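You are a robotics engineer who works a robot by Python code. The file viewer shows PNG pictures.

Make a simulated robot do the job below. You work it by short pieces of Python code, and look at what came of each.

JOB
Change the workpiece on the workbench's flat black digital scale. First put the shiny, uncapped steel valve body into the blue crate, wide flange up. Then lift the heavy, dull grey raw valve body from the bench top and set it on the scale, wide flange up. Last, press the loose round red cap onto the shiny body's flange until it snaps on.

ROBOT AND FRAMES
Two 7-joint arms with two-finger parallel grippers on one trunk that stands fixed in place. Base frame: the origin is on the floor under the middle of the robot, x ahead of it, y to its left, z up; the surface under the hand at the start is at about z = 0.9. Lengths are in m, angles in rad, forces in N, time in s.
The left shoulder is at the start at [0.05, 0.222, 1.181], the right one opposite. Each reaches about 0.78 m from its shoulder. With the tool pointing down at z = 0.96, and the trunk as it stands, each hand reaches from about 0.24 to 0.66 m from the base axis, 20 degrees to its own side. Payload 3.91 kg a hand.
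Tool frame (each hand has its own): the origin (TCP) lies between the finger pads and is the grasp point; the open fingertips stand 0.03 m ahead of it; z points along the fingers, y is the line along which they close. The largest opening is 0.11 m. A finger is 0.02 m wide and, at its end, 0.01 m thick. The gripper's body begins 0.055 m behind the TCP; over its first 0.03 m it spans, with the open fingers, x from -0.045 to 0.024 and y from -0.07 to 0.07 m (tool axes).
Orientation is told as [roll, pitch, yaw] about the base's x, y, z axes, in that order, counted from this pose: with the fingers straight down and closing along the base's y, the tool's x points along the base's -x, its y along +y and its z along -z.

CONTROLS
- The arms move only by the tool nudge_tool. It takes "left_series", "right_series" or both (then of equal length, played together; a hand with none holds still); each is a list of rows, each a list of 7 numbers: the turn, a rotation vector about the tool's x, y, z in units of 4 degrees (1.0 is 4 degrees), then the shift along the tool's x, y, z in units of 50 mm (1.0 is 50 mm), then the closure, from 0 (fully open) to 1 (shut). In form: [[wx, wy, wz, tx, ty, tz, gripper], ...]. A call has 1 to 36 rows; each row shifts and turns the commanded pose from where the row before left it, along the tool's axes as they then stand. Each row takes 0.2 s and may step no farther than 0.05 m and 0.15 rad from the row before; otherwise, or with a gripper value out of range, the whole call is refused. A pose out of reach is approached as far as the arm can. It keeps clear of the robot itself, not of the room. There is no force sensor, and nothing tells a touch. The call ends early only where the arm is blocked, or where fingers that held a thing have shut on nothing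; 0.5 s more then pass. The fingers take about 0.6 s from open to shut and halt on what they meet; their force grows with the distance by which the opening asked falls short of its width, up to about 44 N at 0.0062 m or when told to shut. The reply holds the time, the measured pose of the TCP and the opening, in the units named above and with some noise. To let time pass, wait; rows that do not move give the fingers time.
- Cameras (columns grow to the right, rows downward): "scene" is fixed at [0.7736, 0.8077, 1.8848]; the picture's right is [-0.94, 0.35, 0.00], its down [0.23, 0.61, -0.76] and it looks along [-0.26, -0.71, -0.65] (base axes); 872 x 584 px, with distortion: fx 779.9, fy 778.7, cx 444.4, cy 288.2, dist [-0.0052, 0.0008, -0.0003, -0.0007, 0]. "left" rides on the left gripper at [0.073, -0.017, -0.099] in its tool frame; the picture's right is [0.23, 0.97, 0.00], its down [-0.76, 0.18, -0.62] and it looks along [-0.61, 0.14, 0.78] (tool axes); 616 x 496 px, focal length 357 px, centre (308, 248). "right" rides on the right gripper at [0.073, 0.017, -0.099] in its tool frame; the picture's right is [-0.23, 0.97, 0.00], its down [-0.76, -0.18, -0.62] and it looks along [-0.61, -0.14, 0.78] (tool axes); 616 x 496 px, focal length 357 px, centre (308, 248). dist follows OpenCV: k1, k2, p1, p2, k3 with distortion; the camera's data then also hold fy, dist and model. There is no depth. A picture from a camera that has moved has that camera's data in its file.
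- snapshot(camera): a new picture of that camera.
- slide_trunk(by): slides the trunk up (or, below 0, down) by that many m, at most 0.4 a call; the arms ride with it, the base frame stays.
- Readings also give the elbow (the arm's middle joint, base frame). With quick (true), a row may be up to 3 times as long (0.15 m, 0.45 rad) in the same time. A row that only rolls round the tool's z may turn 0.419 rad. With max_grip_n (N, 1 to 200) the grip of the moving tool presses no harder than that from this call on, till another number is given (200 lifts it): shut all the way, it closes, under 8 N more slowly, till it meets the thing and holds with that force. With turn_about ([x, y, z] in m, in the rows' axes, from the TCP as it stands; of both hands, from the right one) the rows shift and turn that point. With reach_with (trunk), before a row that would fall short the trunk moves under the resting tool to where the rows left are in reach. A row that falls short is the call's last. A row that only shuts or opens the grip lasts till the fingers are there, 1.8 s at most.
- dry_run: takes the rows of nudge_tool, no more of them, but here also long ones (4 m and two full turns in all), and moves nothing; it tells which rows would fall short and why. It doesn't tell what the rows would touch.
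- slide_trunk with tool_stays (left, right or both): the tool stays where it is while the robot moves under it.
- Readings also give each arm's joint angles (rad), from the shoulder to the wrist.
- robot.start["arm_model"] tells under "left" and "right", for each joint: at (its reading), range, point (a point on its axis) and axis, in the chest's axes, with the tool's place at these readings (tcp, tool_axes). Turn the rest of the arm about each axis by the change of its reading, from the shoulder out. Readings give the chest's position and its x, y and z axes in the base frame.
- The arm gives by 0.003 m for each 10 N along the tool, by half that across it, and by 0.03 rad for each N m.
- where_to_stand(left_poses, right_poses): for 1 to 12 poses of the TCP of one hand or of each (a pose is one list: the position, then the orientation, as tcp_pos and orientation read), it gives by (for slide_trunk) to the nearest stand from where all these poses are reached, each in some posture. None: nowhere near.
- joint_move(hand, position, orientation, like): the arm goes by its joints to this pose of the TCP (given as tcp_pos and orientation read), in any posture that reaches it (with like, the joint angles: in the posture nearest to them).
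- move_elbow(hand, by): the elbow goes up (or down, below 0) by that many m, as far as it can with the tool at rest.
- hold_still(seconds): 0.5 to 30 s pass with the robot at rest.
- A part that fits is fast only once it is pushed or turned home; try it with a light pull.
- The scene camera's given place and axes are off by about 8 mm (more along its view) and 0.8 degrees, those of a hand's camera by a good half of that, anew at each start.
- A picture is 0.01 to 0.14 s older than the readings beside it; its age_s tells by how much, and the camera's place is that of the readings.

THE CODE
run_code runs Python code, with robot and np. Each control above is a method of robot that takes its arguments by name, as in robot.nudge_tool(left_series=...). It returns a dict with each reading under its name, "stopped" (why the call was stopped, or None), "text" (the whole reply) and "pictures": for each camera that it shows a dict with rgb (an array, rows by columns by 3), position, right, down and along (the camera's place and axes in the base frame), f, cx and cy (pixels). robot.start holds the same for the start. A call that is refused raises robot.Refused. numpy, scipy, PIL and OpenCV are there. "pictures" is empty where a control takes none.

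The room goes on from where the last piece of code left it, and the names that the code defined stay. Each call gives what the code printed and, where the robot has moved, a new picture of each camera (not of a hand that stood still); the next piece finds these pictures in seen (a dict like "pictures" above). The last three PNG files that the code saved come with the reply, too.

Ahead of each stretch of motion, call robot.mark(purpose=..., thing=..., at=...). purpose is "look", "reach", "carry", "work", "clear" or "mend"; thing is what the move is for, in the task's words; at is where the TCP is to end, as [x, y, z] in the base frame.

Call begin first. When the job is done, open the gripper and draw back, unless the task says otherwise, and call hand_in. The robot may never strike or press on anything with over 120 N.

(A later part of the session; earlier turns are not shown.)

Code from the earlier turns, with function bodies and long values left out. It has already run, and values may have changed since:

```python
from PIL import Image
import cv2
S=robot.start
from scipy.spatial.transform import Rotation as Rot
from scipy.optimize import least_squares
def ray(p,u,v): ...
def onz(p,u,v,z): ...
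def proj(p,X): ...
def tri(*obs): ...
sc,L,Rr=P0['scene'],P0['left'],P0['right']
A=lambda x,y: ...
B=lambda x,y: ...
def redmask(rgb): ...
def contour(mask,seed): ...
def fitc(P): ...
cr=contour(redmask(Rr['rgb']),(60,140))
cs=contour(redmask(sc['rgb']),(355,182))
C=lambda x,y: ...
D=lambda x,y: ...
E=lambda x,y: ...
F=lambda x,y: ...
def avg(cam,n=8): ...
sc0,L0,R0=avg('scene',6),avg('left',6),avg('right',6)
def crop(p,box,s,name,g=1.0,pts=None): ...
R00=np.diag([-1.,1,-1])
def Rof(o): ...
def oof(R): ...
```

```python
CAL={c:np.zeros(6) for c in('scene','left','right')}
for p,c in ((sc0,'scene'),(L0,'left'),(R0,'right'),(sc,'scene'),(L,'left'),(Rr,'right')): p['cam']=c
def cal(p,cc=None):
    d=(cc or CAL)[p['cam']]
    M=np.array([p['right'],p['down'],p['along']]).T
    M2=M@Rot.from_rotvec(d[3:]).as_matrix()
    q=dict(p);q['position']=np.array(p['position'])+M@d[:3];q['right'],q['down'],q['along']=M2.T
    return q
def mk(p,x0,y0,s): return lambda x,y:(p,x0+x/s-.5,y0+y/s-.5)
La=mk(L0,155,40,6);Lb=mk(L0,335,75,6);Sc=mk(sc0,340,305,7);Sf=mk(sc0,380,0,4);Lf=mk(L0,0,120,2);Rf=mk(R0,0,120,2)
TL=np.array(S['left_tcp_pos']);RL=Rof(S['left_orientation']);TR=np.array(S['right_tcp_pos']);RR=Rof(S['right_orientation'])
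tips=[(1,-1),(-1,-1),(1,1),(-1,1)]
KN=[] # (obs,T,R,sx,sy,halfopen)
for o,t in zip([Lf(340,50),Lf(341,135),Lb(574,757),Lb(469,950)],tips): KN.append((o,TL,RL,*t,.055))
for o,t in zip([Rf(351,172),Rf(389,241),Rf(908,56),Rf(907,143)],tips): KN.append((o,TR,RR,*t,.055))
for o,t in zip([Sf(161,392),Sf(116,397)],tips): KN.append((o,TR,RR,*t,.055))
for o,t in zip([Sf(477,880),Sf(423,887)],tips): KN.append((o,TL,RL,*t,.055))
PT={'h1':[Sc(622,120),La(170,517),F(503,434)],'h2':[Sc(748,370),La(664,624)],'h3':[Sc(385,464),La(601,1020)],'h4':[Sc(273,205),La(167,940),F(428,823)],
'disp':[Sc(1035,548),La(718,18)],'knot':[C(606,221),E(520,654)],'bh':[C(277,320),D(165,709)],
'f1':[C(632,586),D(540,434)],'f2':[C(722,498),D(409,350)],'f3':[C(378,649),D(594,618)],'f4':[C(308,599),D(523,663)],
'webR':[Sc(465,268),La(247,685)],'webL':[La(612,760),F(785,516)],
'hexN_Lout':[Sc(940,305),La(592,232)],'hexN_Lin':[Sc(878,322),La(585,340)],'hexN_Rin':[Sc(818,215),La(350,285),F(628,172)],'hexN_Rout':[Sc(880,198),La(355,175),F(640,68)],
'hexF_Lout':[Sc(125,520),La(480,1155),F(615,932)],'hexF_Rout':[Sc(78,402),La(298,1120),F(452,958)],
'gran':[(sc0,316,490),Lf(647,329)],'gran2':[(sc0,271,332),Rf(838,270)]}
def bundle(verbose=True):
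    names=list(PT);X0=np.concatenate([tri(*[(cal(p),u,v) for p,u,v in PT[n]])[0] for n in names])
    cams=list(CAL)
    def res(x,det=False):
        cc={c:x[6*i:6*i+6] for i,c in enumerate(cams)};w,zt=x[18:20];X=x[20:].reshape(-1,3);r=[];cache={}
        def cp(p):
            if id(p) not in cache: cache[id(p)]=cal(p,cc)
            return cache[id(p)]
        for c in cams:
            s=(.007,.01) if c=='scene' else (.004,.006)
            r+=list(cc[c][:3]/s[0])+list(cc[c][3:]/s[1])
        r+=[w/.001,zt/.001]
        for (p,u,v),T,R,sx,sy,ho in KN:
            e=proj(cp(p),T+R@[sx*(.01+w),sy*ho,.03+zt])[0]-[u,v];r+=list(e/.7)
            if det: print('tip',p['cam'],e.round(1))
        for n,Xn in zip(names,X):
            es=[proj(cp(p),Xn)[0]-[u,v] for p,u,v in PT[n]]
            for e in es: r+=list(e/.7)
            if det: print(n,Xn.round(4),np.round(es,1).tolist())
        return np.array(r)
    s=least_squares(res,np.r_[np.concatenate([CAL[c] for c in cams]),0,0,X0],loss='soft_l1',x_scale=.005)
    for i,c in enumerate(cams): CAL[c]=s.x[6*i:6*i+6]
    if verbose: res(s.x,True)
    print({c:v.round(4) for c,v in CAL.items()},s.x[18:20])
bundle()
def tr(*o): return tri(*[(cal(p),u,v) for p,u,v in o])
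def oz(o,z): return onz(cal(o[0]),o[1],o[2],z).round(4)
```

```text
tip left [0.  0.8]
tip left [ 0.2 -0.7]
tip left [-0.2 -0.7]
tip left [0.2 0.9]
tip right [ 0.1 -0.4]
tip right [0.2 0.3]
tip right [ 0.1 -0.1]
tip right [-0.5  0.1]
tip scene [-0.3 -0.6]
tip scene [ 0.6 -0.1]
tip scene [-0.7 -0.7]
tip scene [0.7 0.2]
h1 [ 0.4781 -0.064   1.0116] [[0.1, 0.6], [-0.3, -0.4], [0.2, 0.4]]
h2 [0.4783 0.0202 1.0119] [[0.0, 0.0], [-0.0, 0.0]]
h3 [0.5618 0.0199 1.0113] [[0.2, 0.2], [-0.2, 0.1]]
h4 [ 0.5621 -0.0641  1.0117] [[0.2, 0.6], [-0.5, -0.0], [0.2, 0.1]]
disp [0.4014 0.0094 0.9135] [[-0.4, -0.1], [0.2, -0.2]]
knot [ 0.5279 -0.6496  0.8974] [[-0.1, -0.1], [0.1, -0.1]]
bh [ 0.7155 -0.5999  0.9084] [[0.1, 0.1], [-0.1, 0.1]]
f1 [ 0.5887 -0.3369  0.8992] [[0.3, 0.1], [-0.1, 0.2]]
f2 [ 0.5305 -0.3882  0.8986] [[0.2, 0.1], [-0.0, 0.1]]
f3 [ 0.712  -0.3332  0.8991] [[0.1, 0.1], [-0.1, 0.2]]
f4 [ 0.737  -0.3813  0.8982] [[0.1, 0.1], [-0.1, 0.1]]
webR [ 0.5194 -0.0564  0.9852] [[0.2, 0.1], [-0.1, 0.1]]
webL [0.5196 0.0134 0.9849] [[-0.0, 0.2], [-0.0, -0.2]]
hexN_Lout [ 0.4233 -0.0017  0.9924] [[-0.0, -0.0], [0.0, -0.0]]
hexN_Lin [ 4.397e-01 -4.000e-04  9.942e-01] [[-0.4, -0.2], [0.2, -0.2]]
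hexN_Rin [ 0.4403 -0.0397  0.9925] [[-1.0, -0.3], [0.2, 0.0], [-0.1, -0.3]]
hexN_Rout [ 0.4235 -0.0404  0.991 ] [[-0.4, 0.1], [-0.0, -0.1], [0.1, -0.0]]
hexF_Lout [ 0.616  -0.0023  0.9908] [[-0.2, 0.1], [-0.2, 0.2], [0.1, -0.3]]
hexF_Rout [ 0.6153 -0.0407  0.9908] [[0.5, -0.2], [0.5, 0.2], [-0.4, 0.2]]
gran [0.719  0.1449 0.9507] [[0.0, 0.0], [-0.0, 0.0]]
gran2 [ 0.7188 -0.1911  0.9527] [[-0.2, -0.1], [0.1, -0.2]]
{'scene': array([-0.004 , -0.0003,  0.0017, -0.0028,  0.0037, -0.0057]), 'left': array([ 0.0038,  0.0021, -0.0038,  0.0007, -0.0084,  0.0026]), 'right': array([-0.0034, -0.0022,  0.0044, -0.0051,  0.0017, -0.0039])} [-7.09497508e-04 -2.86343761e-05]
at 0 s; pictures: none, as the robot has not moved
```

```python
def fitcirc(obs,c0,r0,fixz=None):
    rays=[ray(cal(p),u,v) for p,u,v in obs]
    def res(x):
        z=x[2] if fixz is None else fixz
        return [np.linalg.norm((o+d*(z-o[2])/d[2])[:2]-x[:2])-x[3] for o,d in rays]
    s=least_squares(res,[*c0,r0]);return s.x.round(4),np.std(s.fun).round(5)
print('shiny outer',fitcirc([La(*q) for q in [(350,405),(200,447),(90,540),(500,440),(640,535),(745,700),(765,820),(715,975),(560,1075),(430,1088),(250,1040),(130,945)]]+[Sc(*q) for q in [(215,300),(300,150),(500,88),(700,135),(810,290),(730,445),(520,520),(320,472)]],(.52,-.022,1.01),.068))
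print('shiny bore',fitcirc([La(*q) for q in [(385,540),(250,580),(185,700),(540,595),(650,780),(600,915),(470,965),(300,925)]]+[Sc(*q) for q in [(322,320),(400,205),(520,178),(640,220),(700,305),(640,410),(520,445),(400,415)]],(.52,-.022,1.01),.04))
A0=mk(sc0,330,290,4)
print('raw outer',fitcirc([Lb(*q) for q in [(440,382),(270,425),(140,540),(70,710),(110,860),(230,950),(370,972),(600,415),(710,515),(748,640),(725,755)]]+[A0(*q) for q in [(358,670),(410,560),(545,510),(680,553),(742,665),(690,775),(555,826),(420,785)]],(.51,.186,.99),.06))
print('raw bore',fitcirc([Lb(*q) for q in [(445,502),(300,540),(205,635),(177,730),(230,845),(360,893),(570,545),(632,660)]]+[A0(*q) for q in [(421,665),(460,590),(550,560),(645,597),(677,665),(640,740),(550,771),(460,740)]],(.51,.186,.99),.04))
print('raw web',tr(A0(513,631),Lb(195,607)),oz(Lb(535,682),.968),oz(Lb(222,614),.968),oz(A0(513,631),.968),oz(A0(575,767),.968))
E0=mk(R0,0,60,5);C0=mk(sc0,170,140,4)
print('cap',fitcirc([E0(*q) for q in [(35,310),(80,207),(200,154),(330,183),(470,270),(570,395),(596,510),(545,617),(430,655),(290,622),(150,530),(65,420)]]+[C0(*q) for q in [(616,182),(660,127),(750,107),(830,127),(867,170)]],(.443,-.65,.91),.07))
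print('rim inner corners',tr(C(835,238),D(86,274)),tr(C(1000,558),D(780,110)),tr(C(160,752),D(835,785)),tr(C(95,382),D(375,860)))
print('floor corners',oz(C(828,350),.899),oz(C(125,497),.899),oz(D(393,777),.899),oz(D(802,708),.899),oz(D(745,115),.899),oz(D(150,258),.899))
print('outer rim',[oz(D(*q),.972) for q in [(200,202),(650,85),(826,200),(850,600),(100,385),(300,745)]])
print('edge R',[oz(E(*q),0.897) for q in [(0,162),(560,5)]],[oz(B(*q),0.897) for q in [(380,5),(1015,186)]],[oz((sc,*q),0.897) for q in [(317,50),(406,206),(612,580)]])
print('scale corners',[oz(B(*q),0.9135) for q in [(92,12),(548,125),(445,615)]],[oz(A(*q),0.9135) for q in [(702,468),(190,603)]], 'T',oz(B(169,105),.9135))
AM=S['arm_model']
def fk(h,q,chest=np.array([0,0,1.1819]),full=False):
    m=AM[h];R=np.eye(3);t=np.zeros(3);pts=[];axs=[]
    for i in range(7):
        p=np.array(m['point'][i]);a=np.array(m['axis'][i]);a/=np.linalg.norm(a)
        pts.append(R@p+t+chest);axs.append(R@a)
        Ri=Rot.from_rotvec(a*(q[i]-m['at'][i])).as_matrix()
        t=t+R@(p-Ri@p);R=R@Ri
    T=R@np.array(m['tcp'])+t+chest;Rt=R@np.array(m['tool_axes']).T
    return (T,Rt,np.array(pts),np.array(axs)) if full else (T,Rt)
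for h in AM:
    q=np.array(AM[h]['at']);q[3]=0.035
    _,_,pts,_=fk(h,q,full=True);print(h,np.linalg.norm(pts[5]-pts[1]))
```

```text
shiny outer (array([ 0.5202, -0.0215,  1.0105,  0.067 ]), np.float64(0.00088))
shiny bore (array([ 0.5191, -0.0208,  1.0059,  0.0423]), np.float64(0.00097))
raw outer (array([0.5104, 0.1887, 0.9918, 0.0669]), np.float64(0.00083))
raw bore (array([0.511 , 0.189 , 0.9919, 0.0448]), np.float64(0.00061))
raw web (array([0.5105, 0.1503, 0.9627]), [0.0021, 0.0021]) [0.5105 0.223  0.968 ] [0.5102 0.1535 0.968 ] [0.5105 0.1556 0.968 ] [0.5111 0.2177 0.968 ]
cap (array([ 0.4481, -0.6537,  0.907 ,  0.0712]), np.float64(0.00071))
rim inner corners (array([ 0.4405, -0.4838,  0.9731]), [0.0005, 0.0005]) (array([ 0.4424, -0.216 ,  0.9721]), [0.0002, 0.0002]) (array([ 0.8125, -0.2171,  0.9668]), [0.0038, 0.0038]) (array([ 0.8098, -0.4898,  0.9697]), [0.0005, 0.0005])
floor corners [ 0.446  -0.4893  0.899 ] [ 0.8098 -0.4892  0.899 ] [ 0.813 -0.487  0.899] [ 0.8106 -0.2213  0.899 ] [ 0.4615 -0.2195  0.899 ] [ 0.461  -0.4894  0.899 ]
outer rim [array([ 0.4258, -0.4299,  0.972 ]), array([ 0.4242, -0.2597,  0.972 ]), array([ 0.4778, -0.202 ,  0.972 ]), array([ 0.6709, -0.202 ,  0.972 ]), array([ 0.4856, -0.5017,  0.972 ]), array([ 0.7046, -0.4969,  0.972 ])]
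edge R [array([ 0.3686, -0.6978,  0.897 ]), array([ 0.3684, -0.5359,  0.897 ])] [array([ 0.3672, -0.0067,  0.897 ]), array([0.3703, 0.2485, 0.897 ])] [array([ 0.3612, -1.3978,  0.897 ]), array([ 0.3626, -0.5444,  0.897 ]), array([0.3731, 0.3837, 0.897 ])]
scale corners [array([ 0.3902, -0.1042,  0.9135]), array([0.3885, 0.0613, 0.9135]), array([0.6062, 0.0634, 0.9135])] [array([0.3937, 0.0669, 0.9135]), array([0.6073, 0.0618, 0.9135])] T [ 0.4131 -0.0768  0.9135]
left 0.586202286720242
right 0.5862194068720253
at 0 s; pictures: none, as the robot has not moved
```

```python
def onx(o,x):
    a,d=ray(cal(o[0]),o[1],o[2]);return (a+d*(x-a[0])/d[0]).round(4)
print('raw web face',[onx(Lb(*q),.5088) for q in [(535,672),(485,555),(490,515)]])
print('shiny web face',[onx(La(*q),.5178) for q in [(247,675),(300,570),(612,748)]])
from scipy.interpolate import CubicSpline,PchipInterpolator
from scipy.spatial.transform import Slerp
from scipy.ndimage import gaussian_filter1d
d2r=np.pi/180
def RZ(a): return Rot.from_euler('z',a,degrees=True).as_matrix()
def RY(a): return Rot.from_euler('y',a,degrees=True).as_matrix()
def RX(a): return Rot.from_euler('x',a,degrees=True).as_matrix()
CMD={'left':[TL.copy(),RL.copy(),0.0],'right':[TR.copy(),RR.copy(),0.0]}
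G=lambda w:float(np.clip(1-w/0.11,0,1))
def path(start,wps,sm=1.2):
    """wps: (T,R,g,nrows); linear in time between the waypoints, then smoothed"""
    ts=np.cumsum([0]+[w[3] for w in wps]).astype(float);Ts=np.array([start[0]]+[w[0] for w in wps],float)
    gs=[start[2]]+[w[2] for w in wps];sl=Slerp(ts,Rot.from_matrix([start[1]]+[w[1] for w in wps]))
    pad=int(np.ceil(sm));out=[]
    k=np.linspace(-1,1,41);wt=np.cos(k*np.pi/2)**2;wt/=wt.sum()
    for t in np.arange(1-pad,ts[-1]+pad+.01):
        tt=np.clip(t+k*pad,0,ts[-1])
        T=np.array([np.interp(tt,ts,Ts[:,i])@wt for i in range(3)])
        out.append([T,sl(tt).mean(wt).as_matrix(),float(np.clip(np.interp(tt,ts,gs)@wt,0,1))])
    return out
def rows(start,ps):
    T,R=start[0],start[1];out=[]
    for T2,R2,g in ps:
        w=Rot.from_matrix(R.T@R2).as_rotvec();t=R.T@(np.array(T2)-T)
        out.append([*map(float,w/(4*d2r)),*map(float,t/.05),float(g)]);T,R=np.array(T2),R2
    return out
def args(ps): return {h+'_series':rows(CMD[h],p) for h,p in ps.items()}
def dry(**ps):
    a=args(ps)
    for k,v in a.items():
        v=np.array(v);print(k,len(v),'max step',(np.linalg.norm(v[:,3:6],axis=1).max()*.05).round(4),(np.linalg.norm(v[:,:3],axis=1).max()*4*d2r).round(3))
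    print(robot.dry_run(**a)['text'])
LOG=[]
def report(r):
    global last
    last=r;LOG.append(r);print('t',r['time_s'],'stopped',r['stopped'],'chest',r['chest position'])
    for h in CMD:
        if h+'_tcp_pos' not in r: continue
        T=np.array(r[h+'_tcp_pos']);R=Rof(r[h+'_orientation'])
        print(h,T,r[h+'_orientation'],'w',r[h+'_grip_width'],'err mm',((T-CMD[h][0])*1000).round(1),'deg',(Rot.from_matrix(R@CMD[h][1].T).as_rotvec()/d2r).round(1),'q',r[h+'_joint angles'],'elbow',r[h+'_elbow'])
def go(kw={},**ps):
    r=robot.nudge_tool(**args(ps),**kw)
    for h,p in ps.items(): CMD[h]=[np.array(p[-1][0],float),p[-1][1],p[-1][2]]
    report(r)
    if r['stopped']: print(r['text'])
    return r
Rw=RZ(90)@R00
# whole shiny move, coarse
dry(right=[[np.array([.5195,-.0215,1.08]),Rw,.8],[np.array([.5195,-.0215,.98]),Rw,.8],[np.array([.5195,-.0215,1.08]),Rw,.8],[np.array([.528,-.353,1.08]),R00,.8],[np.array([.528,-.353,.965]),R00,.8]],
    left=[[np.array([.56,.23,1.15]),R00,0]]*5)
```

```text
raw web face [array([0.5088, 0.2226, 0.9669]), array([0.5088, 0.2252, 0.9103]), array([0.5088, 0.2326, 0.8851])]
shiny web face [array([ 0.5178, -0.0566,  0.9839]), array([ 0.5178, -0.0587,  0.9318]), array([0.5178, 0.013 , 0.9827])]
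right_series 5 max step 0.3626 1.572
left_series 5 max step 0.2684 0.002
right hand would fall short: row 1, 2, 3, 4 (row 1: joint 1, 2 at its end (1 is at the shoulder); short by 0.175 m and 0.75 rad; another posture of the arm reaches the last pose; with reach_with the robot looks for a place from which the rows are in reach)
at 0 s; pictures: scene
```

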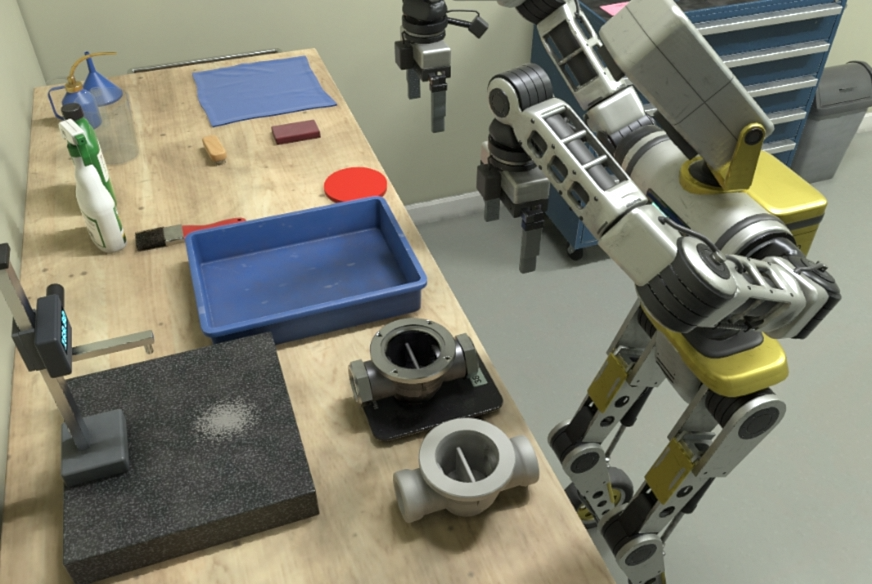

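```python
def ik(h,T,R,q0,chest=np.array([0,0,1.1819]),w=0.02,mid=0.0):
    lo,hi=np.array(AM[h]['range']).T;q0=np.clip(q0,lo+.01,hi-.01)
    def res(q):
        t,r=fk(h,q,chest)
        return np.r_[(t-T)*10,Rot.from_matrix(r@R.T).as_rotvec()*3,w*(q-q0),mid*(q-(lo+hi)/2)]
    s=least_squares(res,q0,bounds=(lo,hi),max_nfev=60);return s.x,np.linalg.norm(s.fun[:6])
Rraw=RX(12)@RY(-30)@R00
Rp=lambda pitch,yaw=0:RZ(yaw)@RY(-pitch)@RZ(-90)@R00
Rp2=lambda pitch,yaw=0:RZ(yaw)@RY(-pitch)@RZ(90)@R00
seq=[('above web',[.5195,-.0215,1.08],Rw),('web',[.5195,-.0215,.98],Rw),('mid',[.52,-.2,1.08],RZ(45)@R00),('crate',[.528,-.353,.965],R00),('up',[.5,-.3,1.08],R00),('via',[.42,0,1.05],RY(-20)@R00),('raw',[.42,.189,.95],Rraw),('scale',[.44,-.06,.965],RZ(30)@Rraw),
('via',[.45,-.35,1.08],RY(-20)@R00),('drag',[.52,-.654,.93],RY(-20)@R00),('drag2',[.48,-.654,.93],RY(-20)@R00)]
for nm,RP in (('camL',Rp),('camR',Rp2)):
  for q0 in ([1.5,0.1,1.3,1.0,1.5,1.6,0],[1.5,0.1,1.3,1.0,-1.5,-1.6,0],[1.5,0.1,-1.3,1.0,1.5,-1.6,0],[1.5,0.1,-1.3,1.0,-1.5,1.6,0]):
    q=np.array(q0,float);print(nm,q0)
    for n,T,R in seq+[('via',[.36,-.654,.98],RP(60)),('pinch',[.325,-.654,.902],RP(90)),('via',[.38,-.5,1.05],RP(90)),('place',[.44,-.353,1.015],RP(84)),('press',[.51,-.353,1.03],RP(40))]:
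        q,e=ik('right',np.array(T),R,q)
        if nm=='camL' or n in('pinch','place','press'): print('  ',n,q.round(2),round(e,3),fk('right',q,full=True)[2][3].round(2))
```

```text
camL [1.5, 0.1, 1.3, 1.0, 1.5, 1.6, 0]
   above web [ 1.76 -0.4   2.57  0.03  0.65  1.82  1.96] 0.579 [ 0.33 -0.12  1.22]
   web [ 1.56 -0.4   2.57  0.03  0.58  1.64  1.95] 0.64 [ 0.33 -0.12  1.16]
   mid [ 2.27 -0.4   2.57  1.29  0.73  1.27  1.95] 0.16 [ 0.27 -0.12  1.35]
   crate [ 1.97 -0.15  2.4   1.26  0.87  1.06  2.4 ] 0.0 [ 0.33 -0.19  1.28]
   up [ 2.26 -0.35  2.37  1.45  0.82  1.24  2.44] 0.0 [ 0.28 -0.13  1.35]
   via [ 1.98 -0.4   2.57  0.65  0.86  1.47  3.  ] 2.271 [ 0.31 -0.12  1.28]
   raw [ 1.31 -0.4   2.57  0.03  1.09  0.94  3.  ] 2.677 [ 0.31 -0.12  1.09]
   scale [ 1.48 -0.24  2.49  0.03  1.01  1.4   2.77] 2.122 [ 0.34 -0.16  1.14]
   via [ 2.37 -0.4   2.25  1.93  1.3   0.99  1.84] 0.001 [ 0.25 -0.12  1.37]
   drag [1.45 0.75 2.17 0.15 1.37 1.18 2.18] 0.083 [ 0.25 -0.44  1.15]
   drag2 [1.62 0.62 2.15 0.61 1.38 1.14 1.88] 0.001 [ 0.28 -0.41  1.18]
   via [2.17 0.82 2.17 1.43 1.85 1.29 2.33] 0.0 [ 0.21 -0.45  1.28]
   pinch [2.68 1.66 2.43 1.09 1.34 1.24 2.02] 0.001 [ 0.05 -0.52  1.14]
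   via [2.91 1.   2.19 2.05 1.89 1.25 1.57] 0.0 [ 0.09 -0.48  1.32]
   place [2.97 1.43 2.57 2.29 2.28 0.93 0.75] 0.177 [ 0.07 -0.52  1.21]
   press [ 2.37 -0.13  2.57  1.95  1.93  0.63  2.77] 0.001 [ 0.27 -0.19  1.38]
camL [1.5, 0.1, 1.3, 1.0, -1.5, -1.6, 0]
   above web [ 1.44  0.06 -1.    1.12  1.18 -2.01 -0.64] 0.001 [ 0.35 -0.22  1.16]
   web [ 1.26  0.1  -1.08  1.17  1.09 -1.84 -0.65] 0.0 [ 0.34 -0.23  1.1 ]
   mid [ 1.42  0.55 -1.01  1.37  1.33 -2.01 -0.05] 0.0 [ 0.31 -0.36  1.15]
   crate [ 1.17  0.82 -0.98  1.26  1.22 -1.76  0.33] 0.0 [ 0.25 -0.43  1.11]
   up [ 1.38  0.8  -0.97  1.45  1.37 -2.01  0.56] 0.0 [ 0.27 -0.42  1.15]
   via [ 1.3   0.2  -1.13  1.87  1.02 -1.98  1.42] 0.0 [ 0.34 -0.26  1.11]
   raw [ 1.16 -0.24 -1.42  1.41  0.6  -1.54  1.6 ] 0.0 [ 0.31 -0.13  1.07]
   scale [ 1.1   0.7  -1.22  2.04  1.06 -1.23  0.8 ] 0.0 [ 0.27 -0.4   1.08]
   via [ 1.32  1.26 -1.01  1.93  1.4  -1.61  0.62] 0.0 [ 0.16 -0.5   1.17]
   drag [ 1.33  0.87 -0.99  0.15  1.41 -1.21 -0.8 ] 0.082 [ 0.25 -0.44  1.14]
   drag2 [ 1.12  1.13 -0.98  0.62  1.52 -1.22 -0.6 ] 0.001 [ 0.18 -0.48  1.13]
   via [ 0.02  0.68  1.08  1.43  1.17 -1.4   0.68] 0.001 [ 0.06 -0.42  0.96]
   pinch [ 0.13  0.45  1.39  1.09  1.52 -1.41 -0.01] 0.0 [ 0.09 -0.37  0.93]
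   via [ 0.23  0.08  1.19  2.05  1.19 -1.37  0.64] 0.0 [ 0.13 -0.26  0.9 ]
   place [ 0.21 -0.37  0.85  2.28  0.75 -1.21  0.6 ] 0.0 [ 0.12 -0.13  0.91]
   press [ 0.68 -0.06  0.51  1.95 -0.05 -1.91  1.05] 0.0 [ 0.25 -0.21  0.96]
camL [1.5, 0.1, -1.3, 1.0, 1.5, -1.6, 0]
   above web [ 1.63  0.14 -1.34  1.12  1.52 -1.81 -0.59] 0.0 [ 0.35 -0.24  1.2 ]
   web [ 1.46  0.16 -1.43  1.17  1.42 -1.64 -0.58] 0.0 [ 0.35 -0.25  1.15]
   mid [ 1.6   0.61 -1.31  1.37  1.54 -1.84 -0.03] 0.0 [ 0.3  -0.38  1.19]
   crate [ 1.38  0.88 -1.35  1.26  1.43 -1.6   0.37] 0.0 [ 0.25 -0.44  1.15]
   up [ 1.58  0.86 -1.29  1.45  1.54 -1.86  0.58] 0.0 [ 0.26 -0.44  1.19]
   via [ 1.5   0.27 -1.34  1.87  1.21 -1.78  1.52] 0.0 [ 0.34 -0.28  1.17]
   raw [ 1.32 -0.23 -1.58  1.41  0.78 -1.44  1.73] 0.0 [ 0.33 -0.13  1.11]
   scale [ 1.34  0.74 -1.5   2.04  1.13 -1.07  0.89] 0.0 [ 0.28 -0.41  1.13]
   via [ 1.58  1.29 -1.32  1.93  1.46 -1.53  0.63] 0.0 [ 0.15 -0.5   1.19]
   drag [ 1.35  0.88 -1.2   0.15  1.6  -1.2  -0.8 ] 0.082 [ 0.25 -0.44  1.14]
   drag2 [ 1.21  1.15 -1.21  0.62  1.66 -1.18 -0.6 ] 0.001 [ 0.18 -0.49  1.14]
   via [-0.03  0.7   1.06  1.43  1.22 -1.36  0.7 ] 0.001 [ 0.05 -0.43  0.97]
   pinch [ 0.1   0.46  1.36  1.09  1.56 -1.38 -0.01] 0.0 [ 0.08 -0.37  0.93]
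   via [ 0.2   0.09  1.17  2.05  1.21 -1.33  0.66] 0.0 [ 0.11 -0.27  0.89]
   place [ 0.18 -0.35  0.82  2.28  0.76 -1.18  0.64] 0.0 [ 0.11 -0.13  0.9 ]
   press [ 0.67 -0.03  0.48  1.95 -0.01 -1.91  1.08] 0.0 [ 0.25 -0.22  0.96]
camL [1.5, 0.1, -1.3, 1.0, -1.5, 1.6, 0]
   above web [ 1.65  0.14 -1.37  1.11 -1.59  1.79  2.55] 0.001 [ 0.35 -0.24  1.21]
   web [ 1.48  0.17 -1.46  1.17 -1.69  1.62  2.56] 0.0 [ 0.35 -0.25  1.16]
   mid [ 2.12  0.53 -2.18  1.37 -1.04  1.39  3.  ] 0.001 [ 0.28 -0.36  1.31]
   crate [ 1.89  0.58 -2.57  0.87 -0.7   1.25  3.  ] 0.582 [ 0.3  -0.38  1.24]
   up [ 2.12  0.52 -2.57  0.89 -0.66  1.5   3.  ] 0.951 [ 0.28 -0.36  1.31]
   via [ 2.27  0.13 -2.13  1.87  1.8  -1.    1.57] 0.001 [ 0.28 -0.24  1.37]
   raw [ 1.92 -0.4  -2.13  1.41  1.39 -0.9   2.04] 0.0 [ 0.31 -0.09  1.26]
   scale [ 2.21  0.34 -2.57  2.04  1.18 -0.25  1.46] 0.0 [ 0.29 -0.31  1.34]
   via [ 2.61  1.14 -2.57  1.93  1.71 -1.15  0.62] 0.0 [ 0.13 -0.49  1.29]
   drag [ 1.44  0.87 -2.07  0.15  2.42 -1.14 -0.83] 0.082 [ 0.25 -0.44  1.15]
   drag2 [ 1.62  1.13 -2.15  0.62  2.25 -1.01 -0.68] 0.001 [ 0.19 -0.48  1.18]
   via [ 1.56  1.91 -1.93  1.43  2.75 -0.47  0.24] 0.001 [-0.03 -0.51  1.18]
   pinch [ 2.64  2.36 -2.48  1.09  2.78 -0.88 -0.38] 0.001 [-0.03 -0.44  1.  ]
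   via [ 2.18  2.3  -2.29  2.05  2.86 -0.1  -0.18] 0.0 [-0.09 -0.45  1.06]
   place [ 1.95  1.61 -2.57  2.28  2.41  0.82  0.52] 0.001 [ 0.06 -0.52  1.17]
   press [ 2.    1.19 -2.57  1.72  2.86  0.14  0.63] 1.429 [ 0.17 -0.49  1.22]
camR [1.5, 0.1, 1.3, 1.0, 1.5, 1.6, 0]
   pinch [ 1.16  0.84  2.56  1.09  2.76  1.93 -0.77] 0.0 [ 0.22 -0.45  1.09]
   place [ 1.97 -0.01  2.57  2.28  2.86  1.83 -1.12] 0.049 [ 0.33 -0.23  1.28]
   press [ 2.12 -0.4   2.24  1.95  2.03  0.97 -0.17] 0.001 [ 0.29 -0.12  1.32]
camR [1.5, 0.1, 1.3, 1.0, -1.5, -1.6, 0]
   pinch [ 2.93  2.57 -2.09  1.2   1.93 -1.08 -3.  ] 0.359 [ 0.01 -0.4   0.94]
   place [ 2.66  2.57 -2.57  2.32  0.85 -0.57 -1.6 ] 0.556 [-0.05 -0.39  0.96]
   press [ 2.24  1.23 -2.38  1.95  1.17 -0.81 -0.69] 0.0 [ 0.15 -0.5   1.24]
camR [1.5, 0.1, -1.3, 1.0, 1.5, -1.6, 0]
   pinch [ 2.93  2.57 -2.09  1.2   1.93 -1.08 -3.  ] 0.359 [ 0.01 -0.4   0.94]
   place [ 2.66  2.57 -2.57  2.32  0.85 -0.57 -1.6 ] 0.556 [-0.05 -0.39  0.96]
   press [ 2.24  1.23 -2.38  1.95  1.17 -0.81 -0.69] 0.0 [ 0.15 -0.5   1.24]
camR [1.5, 0.1, -1.3, 1.0, -1.5, 1.6, 0]
   pinch [ 2.93  2.57 -2.09  1.2   1.93 -1.08 -3.  ] 0.359 [ 0.01 -0.4   0.94]
   place [ 2.66  2.57 -2.57  2.32  0.85 -0.57 -1.6 ] 0.556 [-0.05 -0.39  0.96]
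   press [ 2.24  1.23 -2.38  1.95  1.17 -0.81 -0.69] 0.0 [ 0.15 -0.5   1.24]
at 0 s; pictures: none, as the robot has not moved
```

```python
RLg=RX(-10)@RY(-8)@R00
TLg=np.array([.5975,.189,.941])-0.012*RLg[:,2]
TLpre=TLg-0.14*RLg[:,2]
print(TLg,TLpre)
pL=path(CMD['left'],[(TLpre,RLg,0.0,8)],sm=2)
r=robot.dry_run(**args(dict(left=pL+[[TLg,RLg,0],[TLg+[0,0,.05],RLg,0],[TLg+[0,-.21,.05],RLg,0],[TLg+[0,-.21,.016],RLg,0]])));print(r['text'])
print(np.round(rows(CMD['left'],pL),2))
```

```text
[0.59582992 0.1910635  0.95270268] [0.57634569 0.21513765 1.089234  ]
every row is in reach
[[ 0.01 -0.01 -0.   -0.01  0.01  0.01  0.  ]
 [ 0.09 -0.07 -0.01 -0.12  0.11  0.12  0.  ]
 [ 0.23 -0.18 -0.02 -0.32  0.31  0.32  0.  ]
 [ 0.31 -0.25 -0.02 -0.42  0.42  0.43  0.  ]
 [ 0.32 -0.25 -0.02 -0.42  0.44  0.44  0.  ]
 [ 0.32 -0.25 -0.02 -0.42  0.45  0.43  0.  ]
 [ 0.32 -0.25 -0.02 -0.41  0.46  0.43  0.  ]
 [ 0.32 -0.25 -0.02 -0.4   0.46  0.43  0.  ]
 [ 0.31 -0.25 -0.02 -0.39  0.46  0.42  0.  ]
 [ 0.23 -0.18 -0.02 -0.28  0.35  0.31  0.  ]
 [ 0.09 -0.07 -0.01 -0.11  0.13  0.11  0.  ]
 [ 0.01 -0.01 -0.   -0.01  0.01  0.01  0.  ]]
at 0 s; pictures: scene
```

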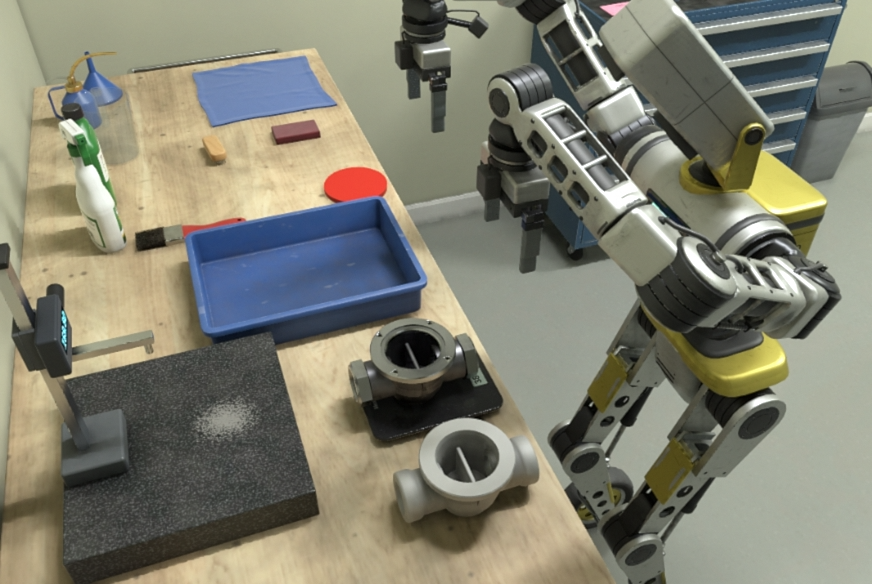

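```python
TLw=np.array([.525,.225,1.115])
robot.mark(purpose='reach',thing='dull grey raw valve body',at=TLw.tolist())
r1=go(left=path(CMD['left'],[(TLw,RLg,0.0,7)],sm=1))
robot.mark(purpose='reach',thing='shiny steel valve body',at=[.5195,-.0215,.98])
Tpre=np.array([.5195,-.0215,1.12])
q,e=ik('right',Tpre,Rw,np.array([1.75,0.14,-1.45,1.12,1.6,-1.81,-0.59]));print(q,e)
try:
    r=robot.joint_move(hand='right',position=Tpre.tolist(),orientation=[0,0,np.pi/2],like=q.tolist())
    CMD['right']=[Tpre,Rw,0.0];report(r);print(r['text'])
except robot.Refused as ex: print('refused',ex)
```

```text
t 2.2 stopped None chest [-0.0005, -0.0001, 1.1821]
left [0.5245 0.2249 1.1163] [-0.173, -0.141, 0.021] w 0.11 err mm [-0.5 -0.1  1.3] deg [ 0.2 -0.2 -0.2] q [1.861, 0.785, -1.614, 1.443, -1.34, 1.538, -2.457] elbow [0.2653, 0.42, 1.243]
right [ 0.4018 -0.2938  1.2888] [0.0, -0.002, -0.001] w 0.11 err mm [-0.1 -0.1  0.1] deg [0. 0. 0.] q [-0.398, 2.417, 0.808, 1.442, 2.327, -1.834, 0.487] elbow [0.1527, -0.4094, 1.3913]
[ 1.75278895  0.11991469 -1.41316774  1.05351695  1.64226629 -1.81489365
 -0.61414062] 3.224562805203997e-05
t 8.1 stopped None chest [-0.0004, -0.0001, 1.1817]
left [0.5243 0.2245 1.1165] [-0.173, -0.139, 0.021] w 0.11 err mm [-0.7 -0.5  1.5] deg [ 0.2 -0.1 -0.2] q [1.874, 0.784, -1.634, 1.443, -1.33, 1.531, -2.456] elbow [0.2649, 0.419, 1.243]
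right [ 0.5197 -0.023   1.1198] [0.003, 0.0, 1.575] w 0.11 err mm [ 0.2 -1.5 -0.2] deg [-0.   0.2  0.2] q [1.775, 0.12, -1.45, 1.047, 1.681, -1.798, -0.623] elbow [0.3409, -0.2395, 1.2414]
time_s: 8.1
left_tcp_pos: [0.5243, 0.2245, 1.1165]
left_orientation: [-0.173, -0.139, 0.021]
left_grip_width: 0.11
left_joint angles: [1.874, 0.784, -1.634, 1.443, -1.33, 1.531, -2.456]
left_elbow: [0.2649, 0.419, 1.243]
right_tcp_pos: [0.5197, -0.023, 1.1198]
right_orientation: [0.003, 0.0, 1.575]
right_grip_width: 0.11
right_joint angles: [1.775, 0.12, -1.45, 1.047, 1.681, -1.798, -0.623]
right_elbow: [0.3409, -0.2395, 1.2414]
trunk travel left (down, up): [-0.423, 0.06]
chest position: [-0.0004, -0.0001, 1.1817]
chest axes: [[1.0, 0.0, 0.0], [0.0, 1.0, 0.0001], [0.0, -0.0001, 1.0]]
at 8 s; pictures: scene, right, left
```

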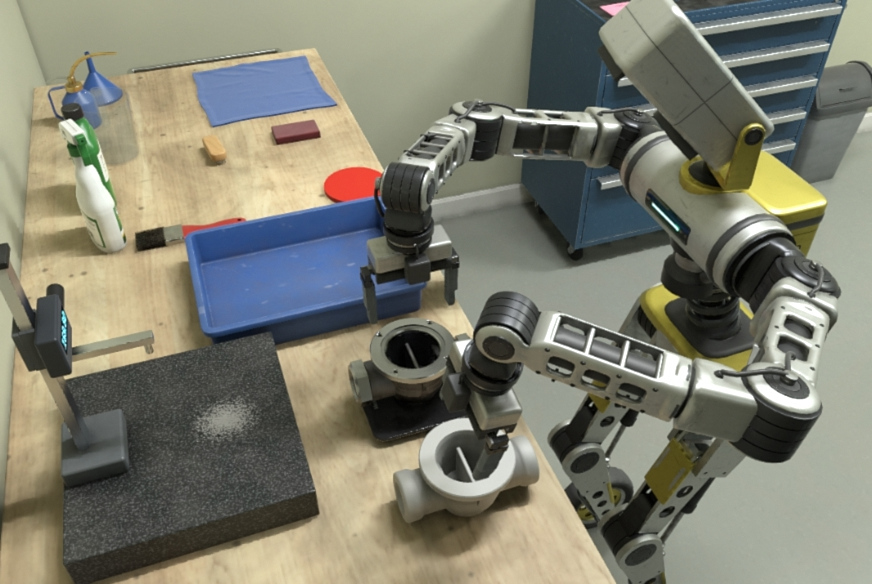

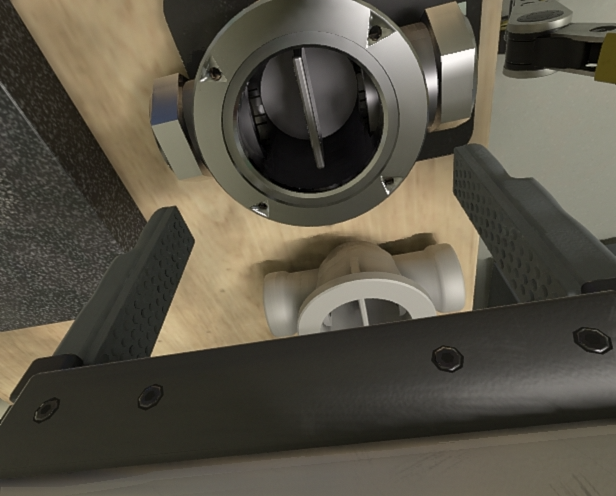

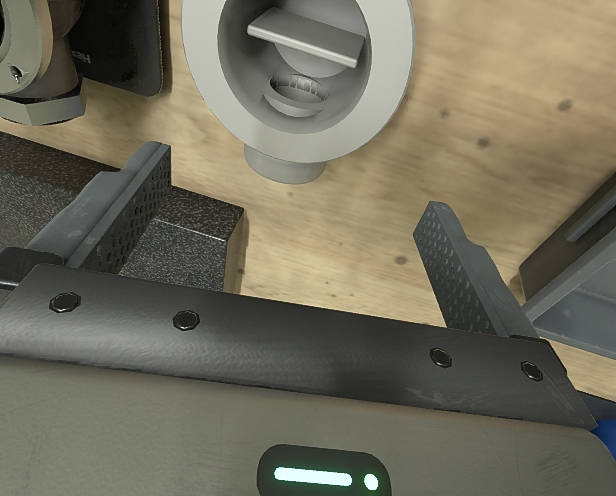

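```python
_avg=avg
def avg(cam,n=4):
    p=_avg(cam,n);p['cam']=cam;return p
R1,L1,sc1=avg('right'),avg('left'),avg('scene')
crop(R1,(140,0,490,240),4,'a.png',0.6)
crop(L1,(0,0,430,260),3,'b.png',1)
crop(sc1,(340,230,480,340),7,'c.png',.7)
```

```text
at 8 s; pictures: a.png, b.png, c.png
```

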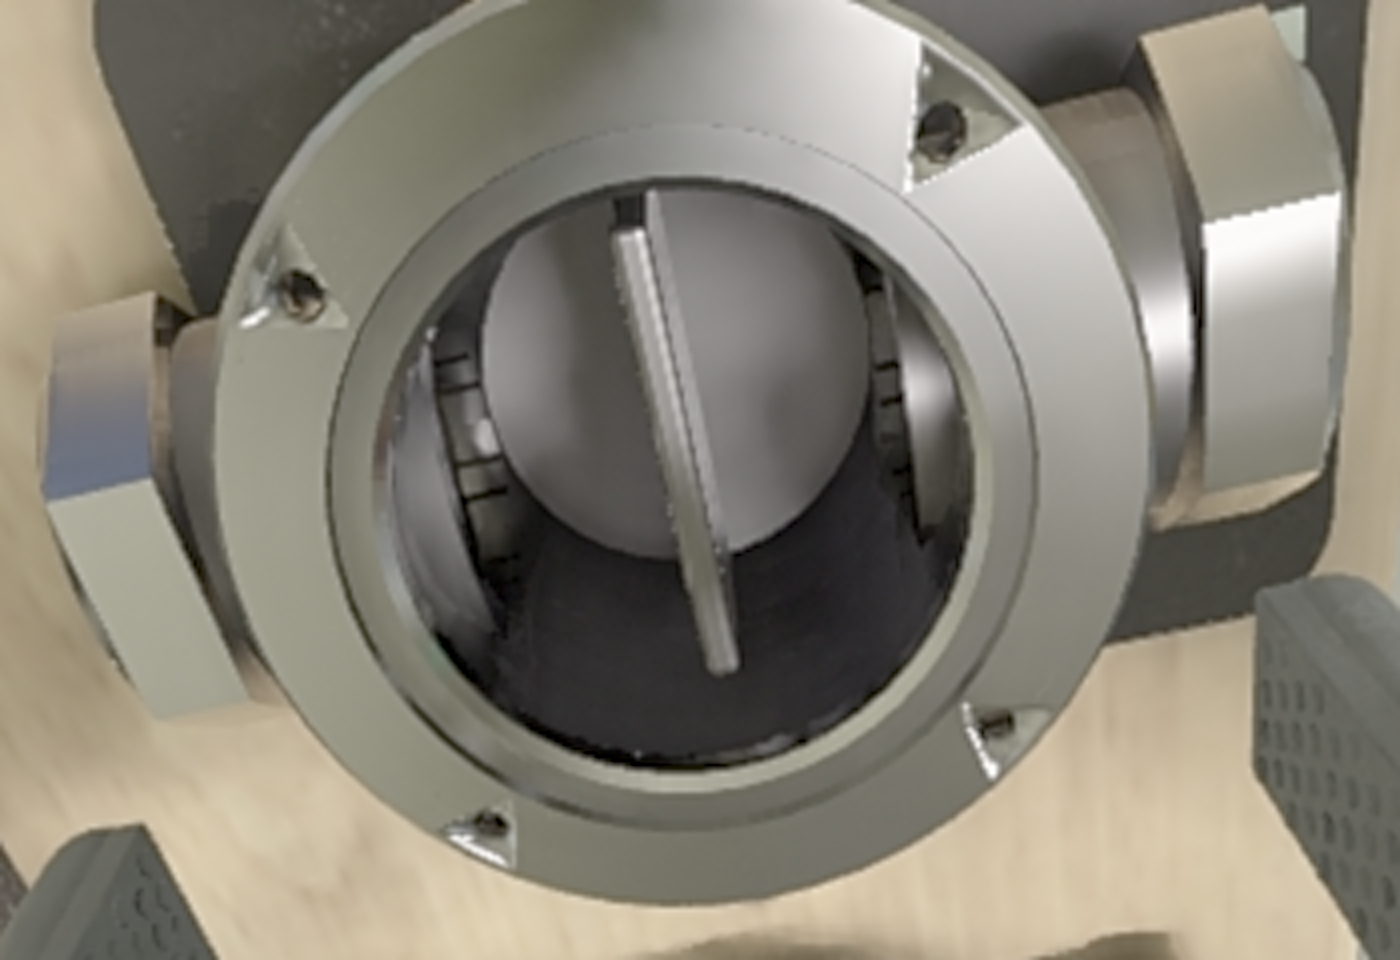

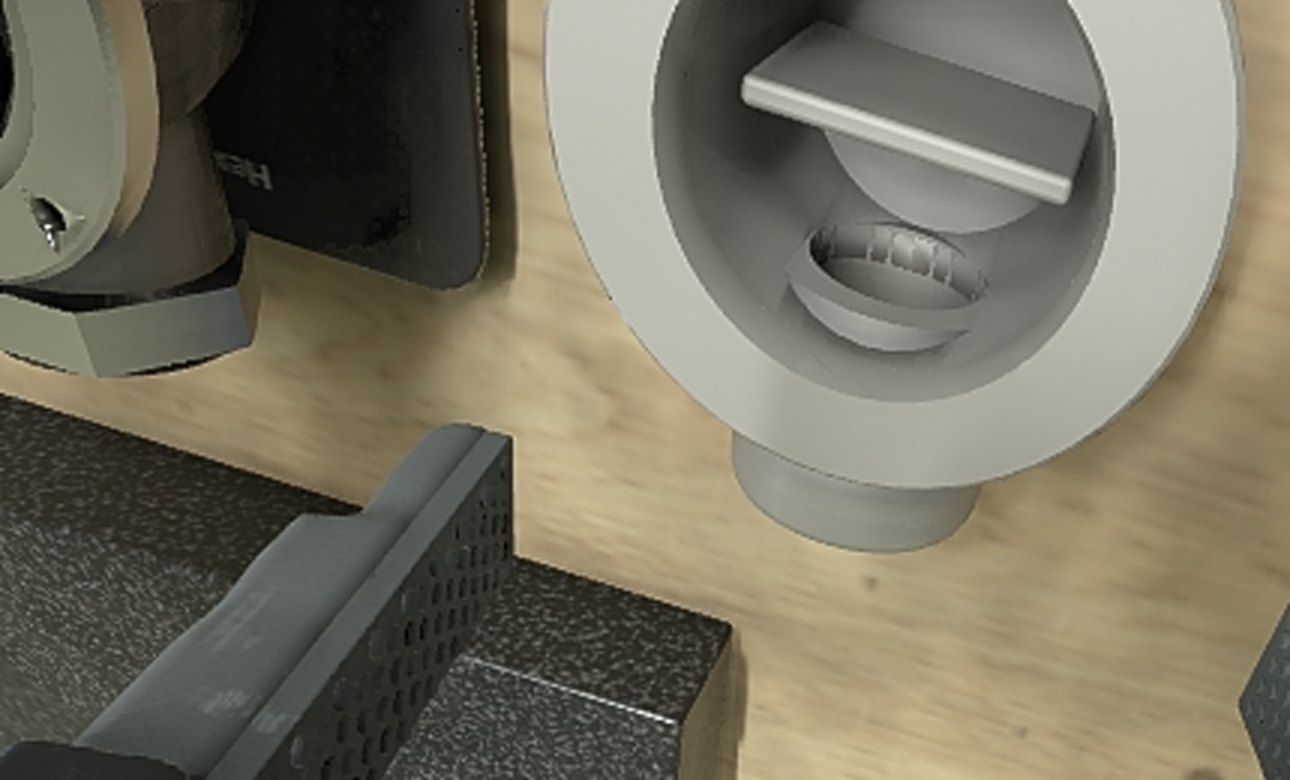

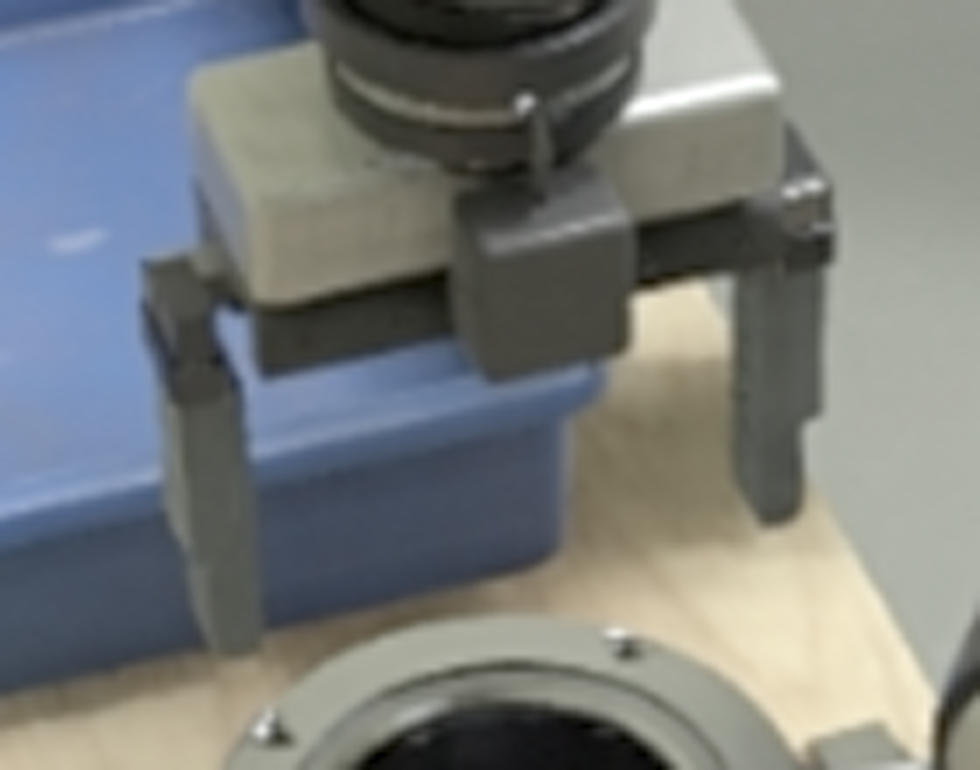

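```python
Ra=mk(R1,140,0,4);Lc=mk(L1,0,0,3)
PT['h1'].append(Ra(942,132));PT['h2'].append(Ra(994,727));PT['h3']+=[Ra(490,828),Lc(47,214)];PT['h4'].append(Ra(303,296))
PT['webR'].append(Ra(629,235));PT['webL'].append(Ra(723,670))
PT['hexN_Lout'].append(Ra(1320,470));PT['hexN_Lin'].append(Ra(1205,491));PT['hexN_Rin'].append(Ra(1203,224));PT['hexN_Rout'].append(Ra(1339,192))
PT['hexF_Lout']+=[Ra(159,717),Lc(95,374)];PT['hexF_Rout'].append(Ra(48,502))
PT['rwebL']=[Lb(535,682),Lc(1066,195)]
PT['gran'].append(Lc(679,722));PT['granb']=[Lf(645,286),Lc(732,625)]
PT['knot2']=[Lb(127,1050),Lc(870,582)]
bundle()
print('raw web',tr(Lc(745,88),A0(513,631)))
print('web width',oz(Ra(611,240),.985),oz(Ra(647,232),.985),oz(Ra(708,672),.985),oz(Ra(739,666),.985))
print('shiny outer',fitcirc([La(*q) for q in [(350,405),(200,447),(90,540),(500,440),(640,535),(745,700),(765,820),(715,975),(560,1075),(430,1088),(250,1040),(130,945)]]+[Sc(*q) for q in [(215,300),(300,150),(500,88),(700,135),(810,290),(730,445),(520,520),(320,472)]]+[Ra(*q) for q in [(217,450),(280,680),(440,835),(690,905),(940,815),(1105,640),(1150,450),(1090,210),(930,35),(400,58),(270,215)]],(.52,-.022,1.01),.068))
print('raw outer',fitcirc([Lb(*q) for q in [(440,382),(270,425),(140,540),(70,710),(110,860),(230,950),(370,972),(600,415),(710,515),(748,640),(725,755)]]+[A0(*q) for q in [(358,670),(410,560),(545,510),(680,553),(742,665),(690,775),(555,826),(420,785)]]+[Lc(*q) for q in [(547,70),(600,280),(735,428),(920,488),(1100,428),(1215,270),(1241,110)]],(.51,.186,.99),.06))
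print('stubs',oz(Ra(905,380),.98),oz(Ra(455,490),.98))
print('bench',[tr(*PT[k])[0] for k in ('knot','knot2','granb')])
```

```text
tip left [0.1 0. ]
tip left [ 0.  -1.4]
tip left [-0.1 -0.3]
tip left [-0.1  0.9]
tip right [-0.1 -0. ]
tip right [0.1 0.6]
tip right [-0.1 -0.1]
tip right [-0.9 -0.1]
tip scene [-0.1 -0.7]
tip scene [ 0.8 -0.2]
tip scene [-0.7 -1.1]
tip scene [ 0.7 -0.2]
h1 [ 0.4803 -0.0609  1.0123] [[0.1, 0.8], [0.3, -0.2], [1.0, 0.8], [0.1, -0.5]]
h2 [0.4805 0.0225 1.0121] [[-0.2, 0.1], [0.1, 0.3], [0.2, -0.1]]
h3 [0.5636 0.0228 1.0117] [[0.5, 0.5], [0.1, -0.2], [0.2, -0.3], [-0.2, 0.7]]
h4 [ 0.5632 -0.0608  1.0133] [[0.9, 0.5], [-0.3, -0.4], [1.4, -0.6], [-0.9, -0.1]]
disp [0.4041 0.0117 0.9136] [[-0.8, -0.2], [0.3, -0.2]]
knot [ 0.5303 -0.6455  0.8984] [[-0.0, -0.0], [0.0, -0.0]]
bh [ 0.718  -0.5967  0.9096] [[0.2, 0.2], [-0.1, 0.2]]
f1 [ 0.5913 -0.3344  0.9001] [[0.2, 0.1], [-0.1, 0.2]]
f2 [ 0.533  -0.3856  0.8992] [[0.1, 0.1], [-0.0, 0.1]]
f3 [ 0.7148 -0.3304  0.9006] [[0.1, 0.1], [-0.0, 0.1]]
f4 [ 0.7397 -0.3785  0.8998] [[0.1, 0.1], [-0.0, 0.1]]
webR [ 0.5217 -0.0533  0.9864] [[0.1, 0.2], [0.0, 0.4], [0.1, -0.1]]
webL [0.5219 0.0164 0.9858] [[0.2, 0.6], [-0.1, -0.0], [0.2, -0.1]]
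hexN_Lout [4.254e-01 5.000e-04 9.929e-01] [[-0.3, -0.2], [0.3, 0.0], [0.0, -0.1]]
hexN_Lin [4.424e-01 6.000e-04 9.920e-01] [[-1.3, 0.4], [-0.6, -0.5], [0.1, 0.4]]
hexN_Rin [ 0.4427 -0.0377  0.9919] [[-1.4, 0.0], [0.2, -0.2], [-1.4, 0.5], [0.8, 0.5]]
hexN_Rout [ 0.4251 -0.0381  0.9921] [[-0.3, -0.4], [0.1, -0.8], [0.5, -0.0], [-0.4, -0.1]]
hexF_Lout [6.176e-01 4.000e-04 9.923e-01] [[0.2, -0.1], [-0.8, -0.1], [-0.2, -0.8], [0.1, 0.1], [0.1, 0.8]]
hexF_Rout [ 0.6181 -0.0378  0.992 ] [[0.2, -0.0], [0.0, 0.5], [-0.6, 0.3], [0.3, 0.1]]
gran [0.7215 0.1494 0.954 ] [[0.2, 0.2], [-0.1, 0.7], [-0.0, -0.2]]
gran2 [ 0.7215 -0.1884  0.9544] [[-0.3, -0.2], [0.1, -0.3]]
rwebL [0.5116 0.2257 0.9697] [[-0.1, 0.2], [0.1, -0.1]]
granb [0.7225 0.15   0.8969] [[0.0, -0.4], [-0.0, 0.3]]
knot2 [0.6816 0.1987 0.8965] [[0.0, -0.2], [-0.0, 0.1]]
{'scene': array([-0.0029, -0.0019, -0.0031, -0.0053,  0.0022, -0.0036]), 'left': array([ 0.0022,  0.0005, -0.0036, -0.0083,  0.0008, -0.0001]), 'right': array([-0.0046, -0.0033,  0.0044, -0.011 ,  0.0088, -0.0006])} [-0.00069955  0.00032619]
raw web (array([0.512 , 0.1557, 0.9659]), [0.0007, 0.0007])
web width [ 0.5246 -0.0529  0.985 ] [ 0.5193 -0.0528  0.985 ] [0.5247 0.0166 0.985 ] [0.5192 0.0167 0.985 ]
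shiny outer (array([ 0.5221, -0.0191,  1.011 ,  0.0667]), np.float64(0.00094))
raw outer (array([0.512 , 0.1912, 0.9921, 0.0671]), np.float64(0.00073))
stubs [ 0.485  -0.0227  0.98  ] [ 0.5588 -0.0218  0.98  ]
bench [array([ 0.5303, -0.6454,  0.8985]), array([0.6817, 0.1987, 0.8965]), array([0.7227, 0.15  , 0.8969])]
at 8 s; pictures: none, as the robot has not moved
```

```python
CMD['right'][0]=np.array([.5196,-.0224,1.12])
Tg=np.array([.522,-.019,.978])
p=path(CMD['right'],[(np.array([.522,-.019,1.06]),Rw,G(.026),5),(Tg,Rw,G(.026),6)],sm=1)
for x in p: x[2]=G(.026)
robot.mark(purpose='reach',thing='shiny steel valve body',at=Tg.tolist())
r=go(right=p)
if r['stopped'] is None and abs(r['right_tcp_pos'][2]-Tg[2])<.003:
    r=go(right=[[Tg,Rw,1.0]])
```

```text
t 11.1 stopped None chest [-0.0008, 0.0, 1.1772]
left [0.5243 0.2244 1.1164] [-0.173, -0.139, 0.021] w 0.11 err mm [-0.7 -0.6  1.4] deg [ 0.2 -0.1 -0.2] q [1.88, 0.78, -1.63, 1.438, -1.326, 1.538, -2.457] elbow [0.2654, 0.4185, 1.2443]
right [ 0.5219 -0.0177  0.9772] [-0.003, 0.0, 1.575] w 0.0259 err mm [-0.1  1.3 -0.8] deg [ 0.  -0.2  0.2] q [1.552, 0.154, -1.574, 1.148, 1.553, -1.557, -0.579] elbow [0.3475, -0.2496, 1.1725]
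t 11.6 stopped None chest [-0.001, 0.0, 1.1772]
left [0.5241 0.2245 1.1166] [-0.173, -0.139, 0.021] w 0.11 err mm [-0.9 -0.5  1.6] deg [ 0.2 -0.1 -0.2] q [1.88, 0.78, -1.63, 1.438, -1.326, 1.538, -2.457] elbow [0.2654, 0.4185, 1.2443]
right [ 0.5196 -0.0169  0.9776] [0.0, 0.002, 1.573] w 0.0061 err mm [-2.4  2.1 -0.4] deg [-0.1 -0.   0.1] q [1.552, 0.154, -1.574, 1.148, 1.555, -1.559, -0.578] elbow [0.3493, -0.2467, 1.171]
at 12 s; pictures: scene, right
```

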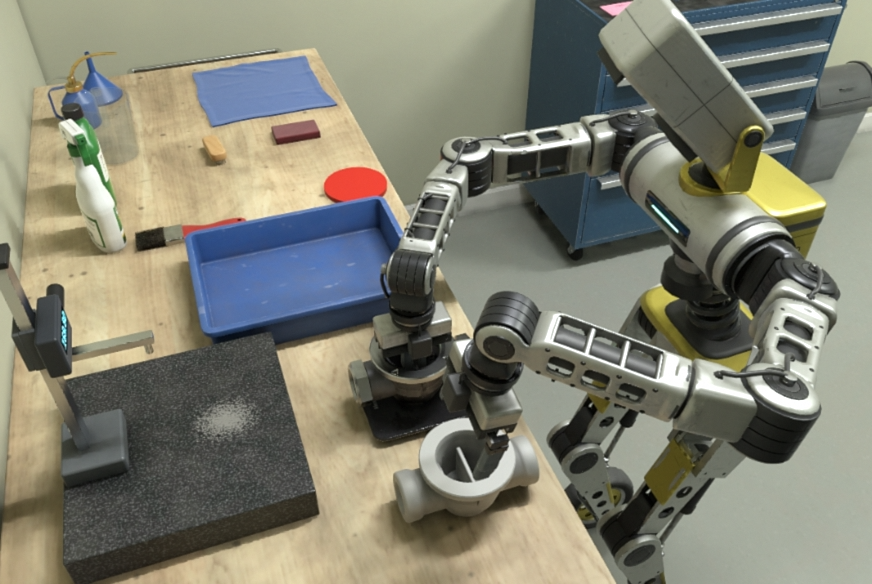

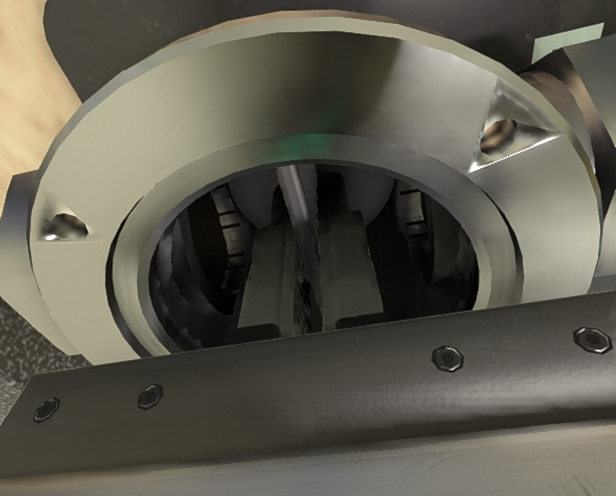

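```python
Rg=seen['right']
robot.mark(purpose='carry',thing='shiny steel valve body',at=[.53,-.352,.965])
r=go(right=path(CMD['right'],[(np.array([.520,-.019,1.02]),Rw,1.0,3)],sm=1))
Rg2=r['pictures']['right']
Image.fromarray(np.hstack([Rg['rgb'][:360],Rg2['rgb'][:360]])).save('a.png')
```

```text
t 13.9 stopped None chest [0.0022, 0.0009, 1.1761]
left [0.5294 0.2261 1.1149] [-0.173, -0.136, 0.023] w 0.11 err mm [ 4.4  1.1 -0.1] deg [ 0.2  0.1 -0.1] q [1.88, 0.778, -1.63, 1.435, -1.326, 1.539, -2.459] elbow [0.2673, 0.415, 1.2462]
right [ 0.5182 -0.0171  1.0223] [0.01, 0.002, 1.571] w 0.0058 err mm [-1.8  1.9  2.3] deg [-0.1  0.6  0. ] q [1.616, 0.155, -1.518, 1.154, 1.592, -1.649, -0.572] elbow [0.351, -0.2486, 1.1915]
Traceback (most recent call last):
  File "code15", line 5, in <module>
    Rg2=r['pictures']['right']
        ~~~~~~~~~~~~~^^^^^^^^^
KeyError: 'right'
at 14 s; pictures: scene, right, left
```

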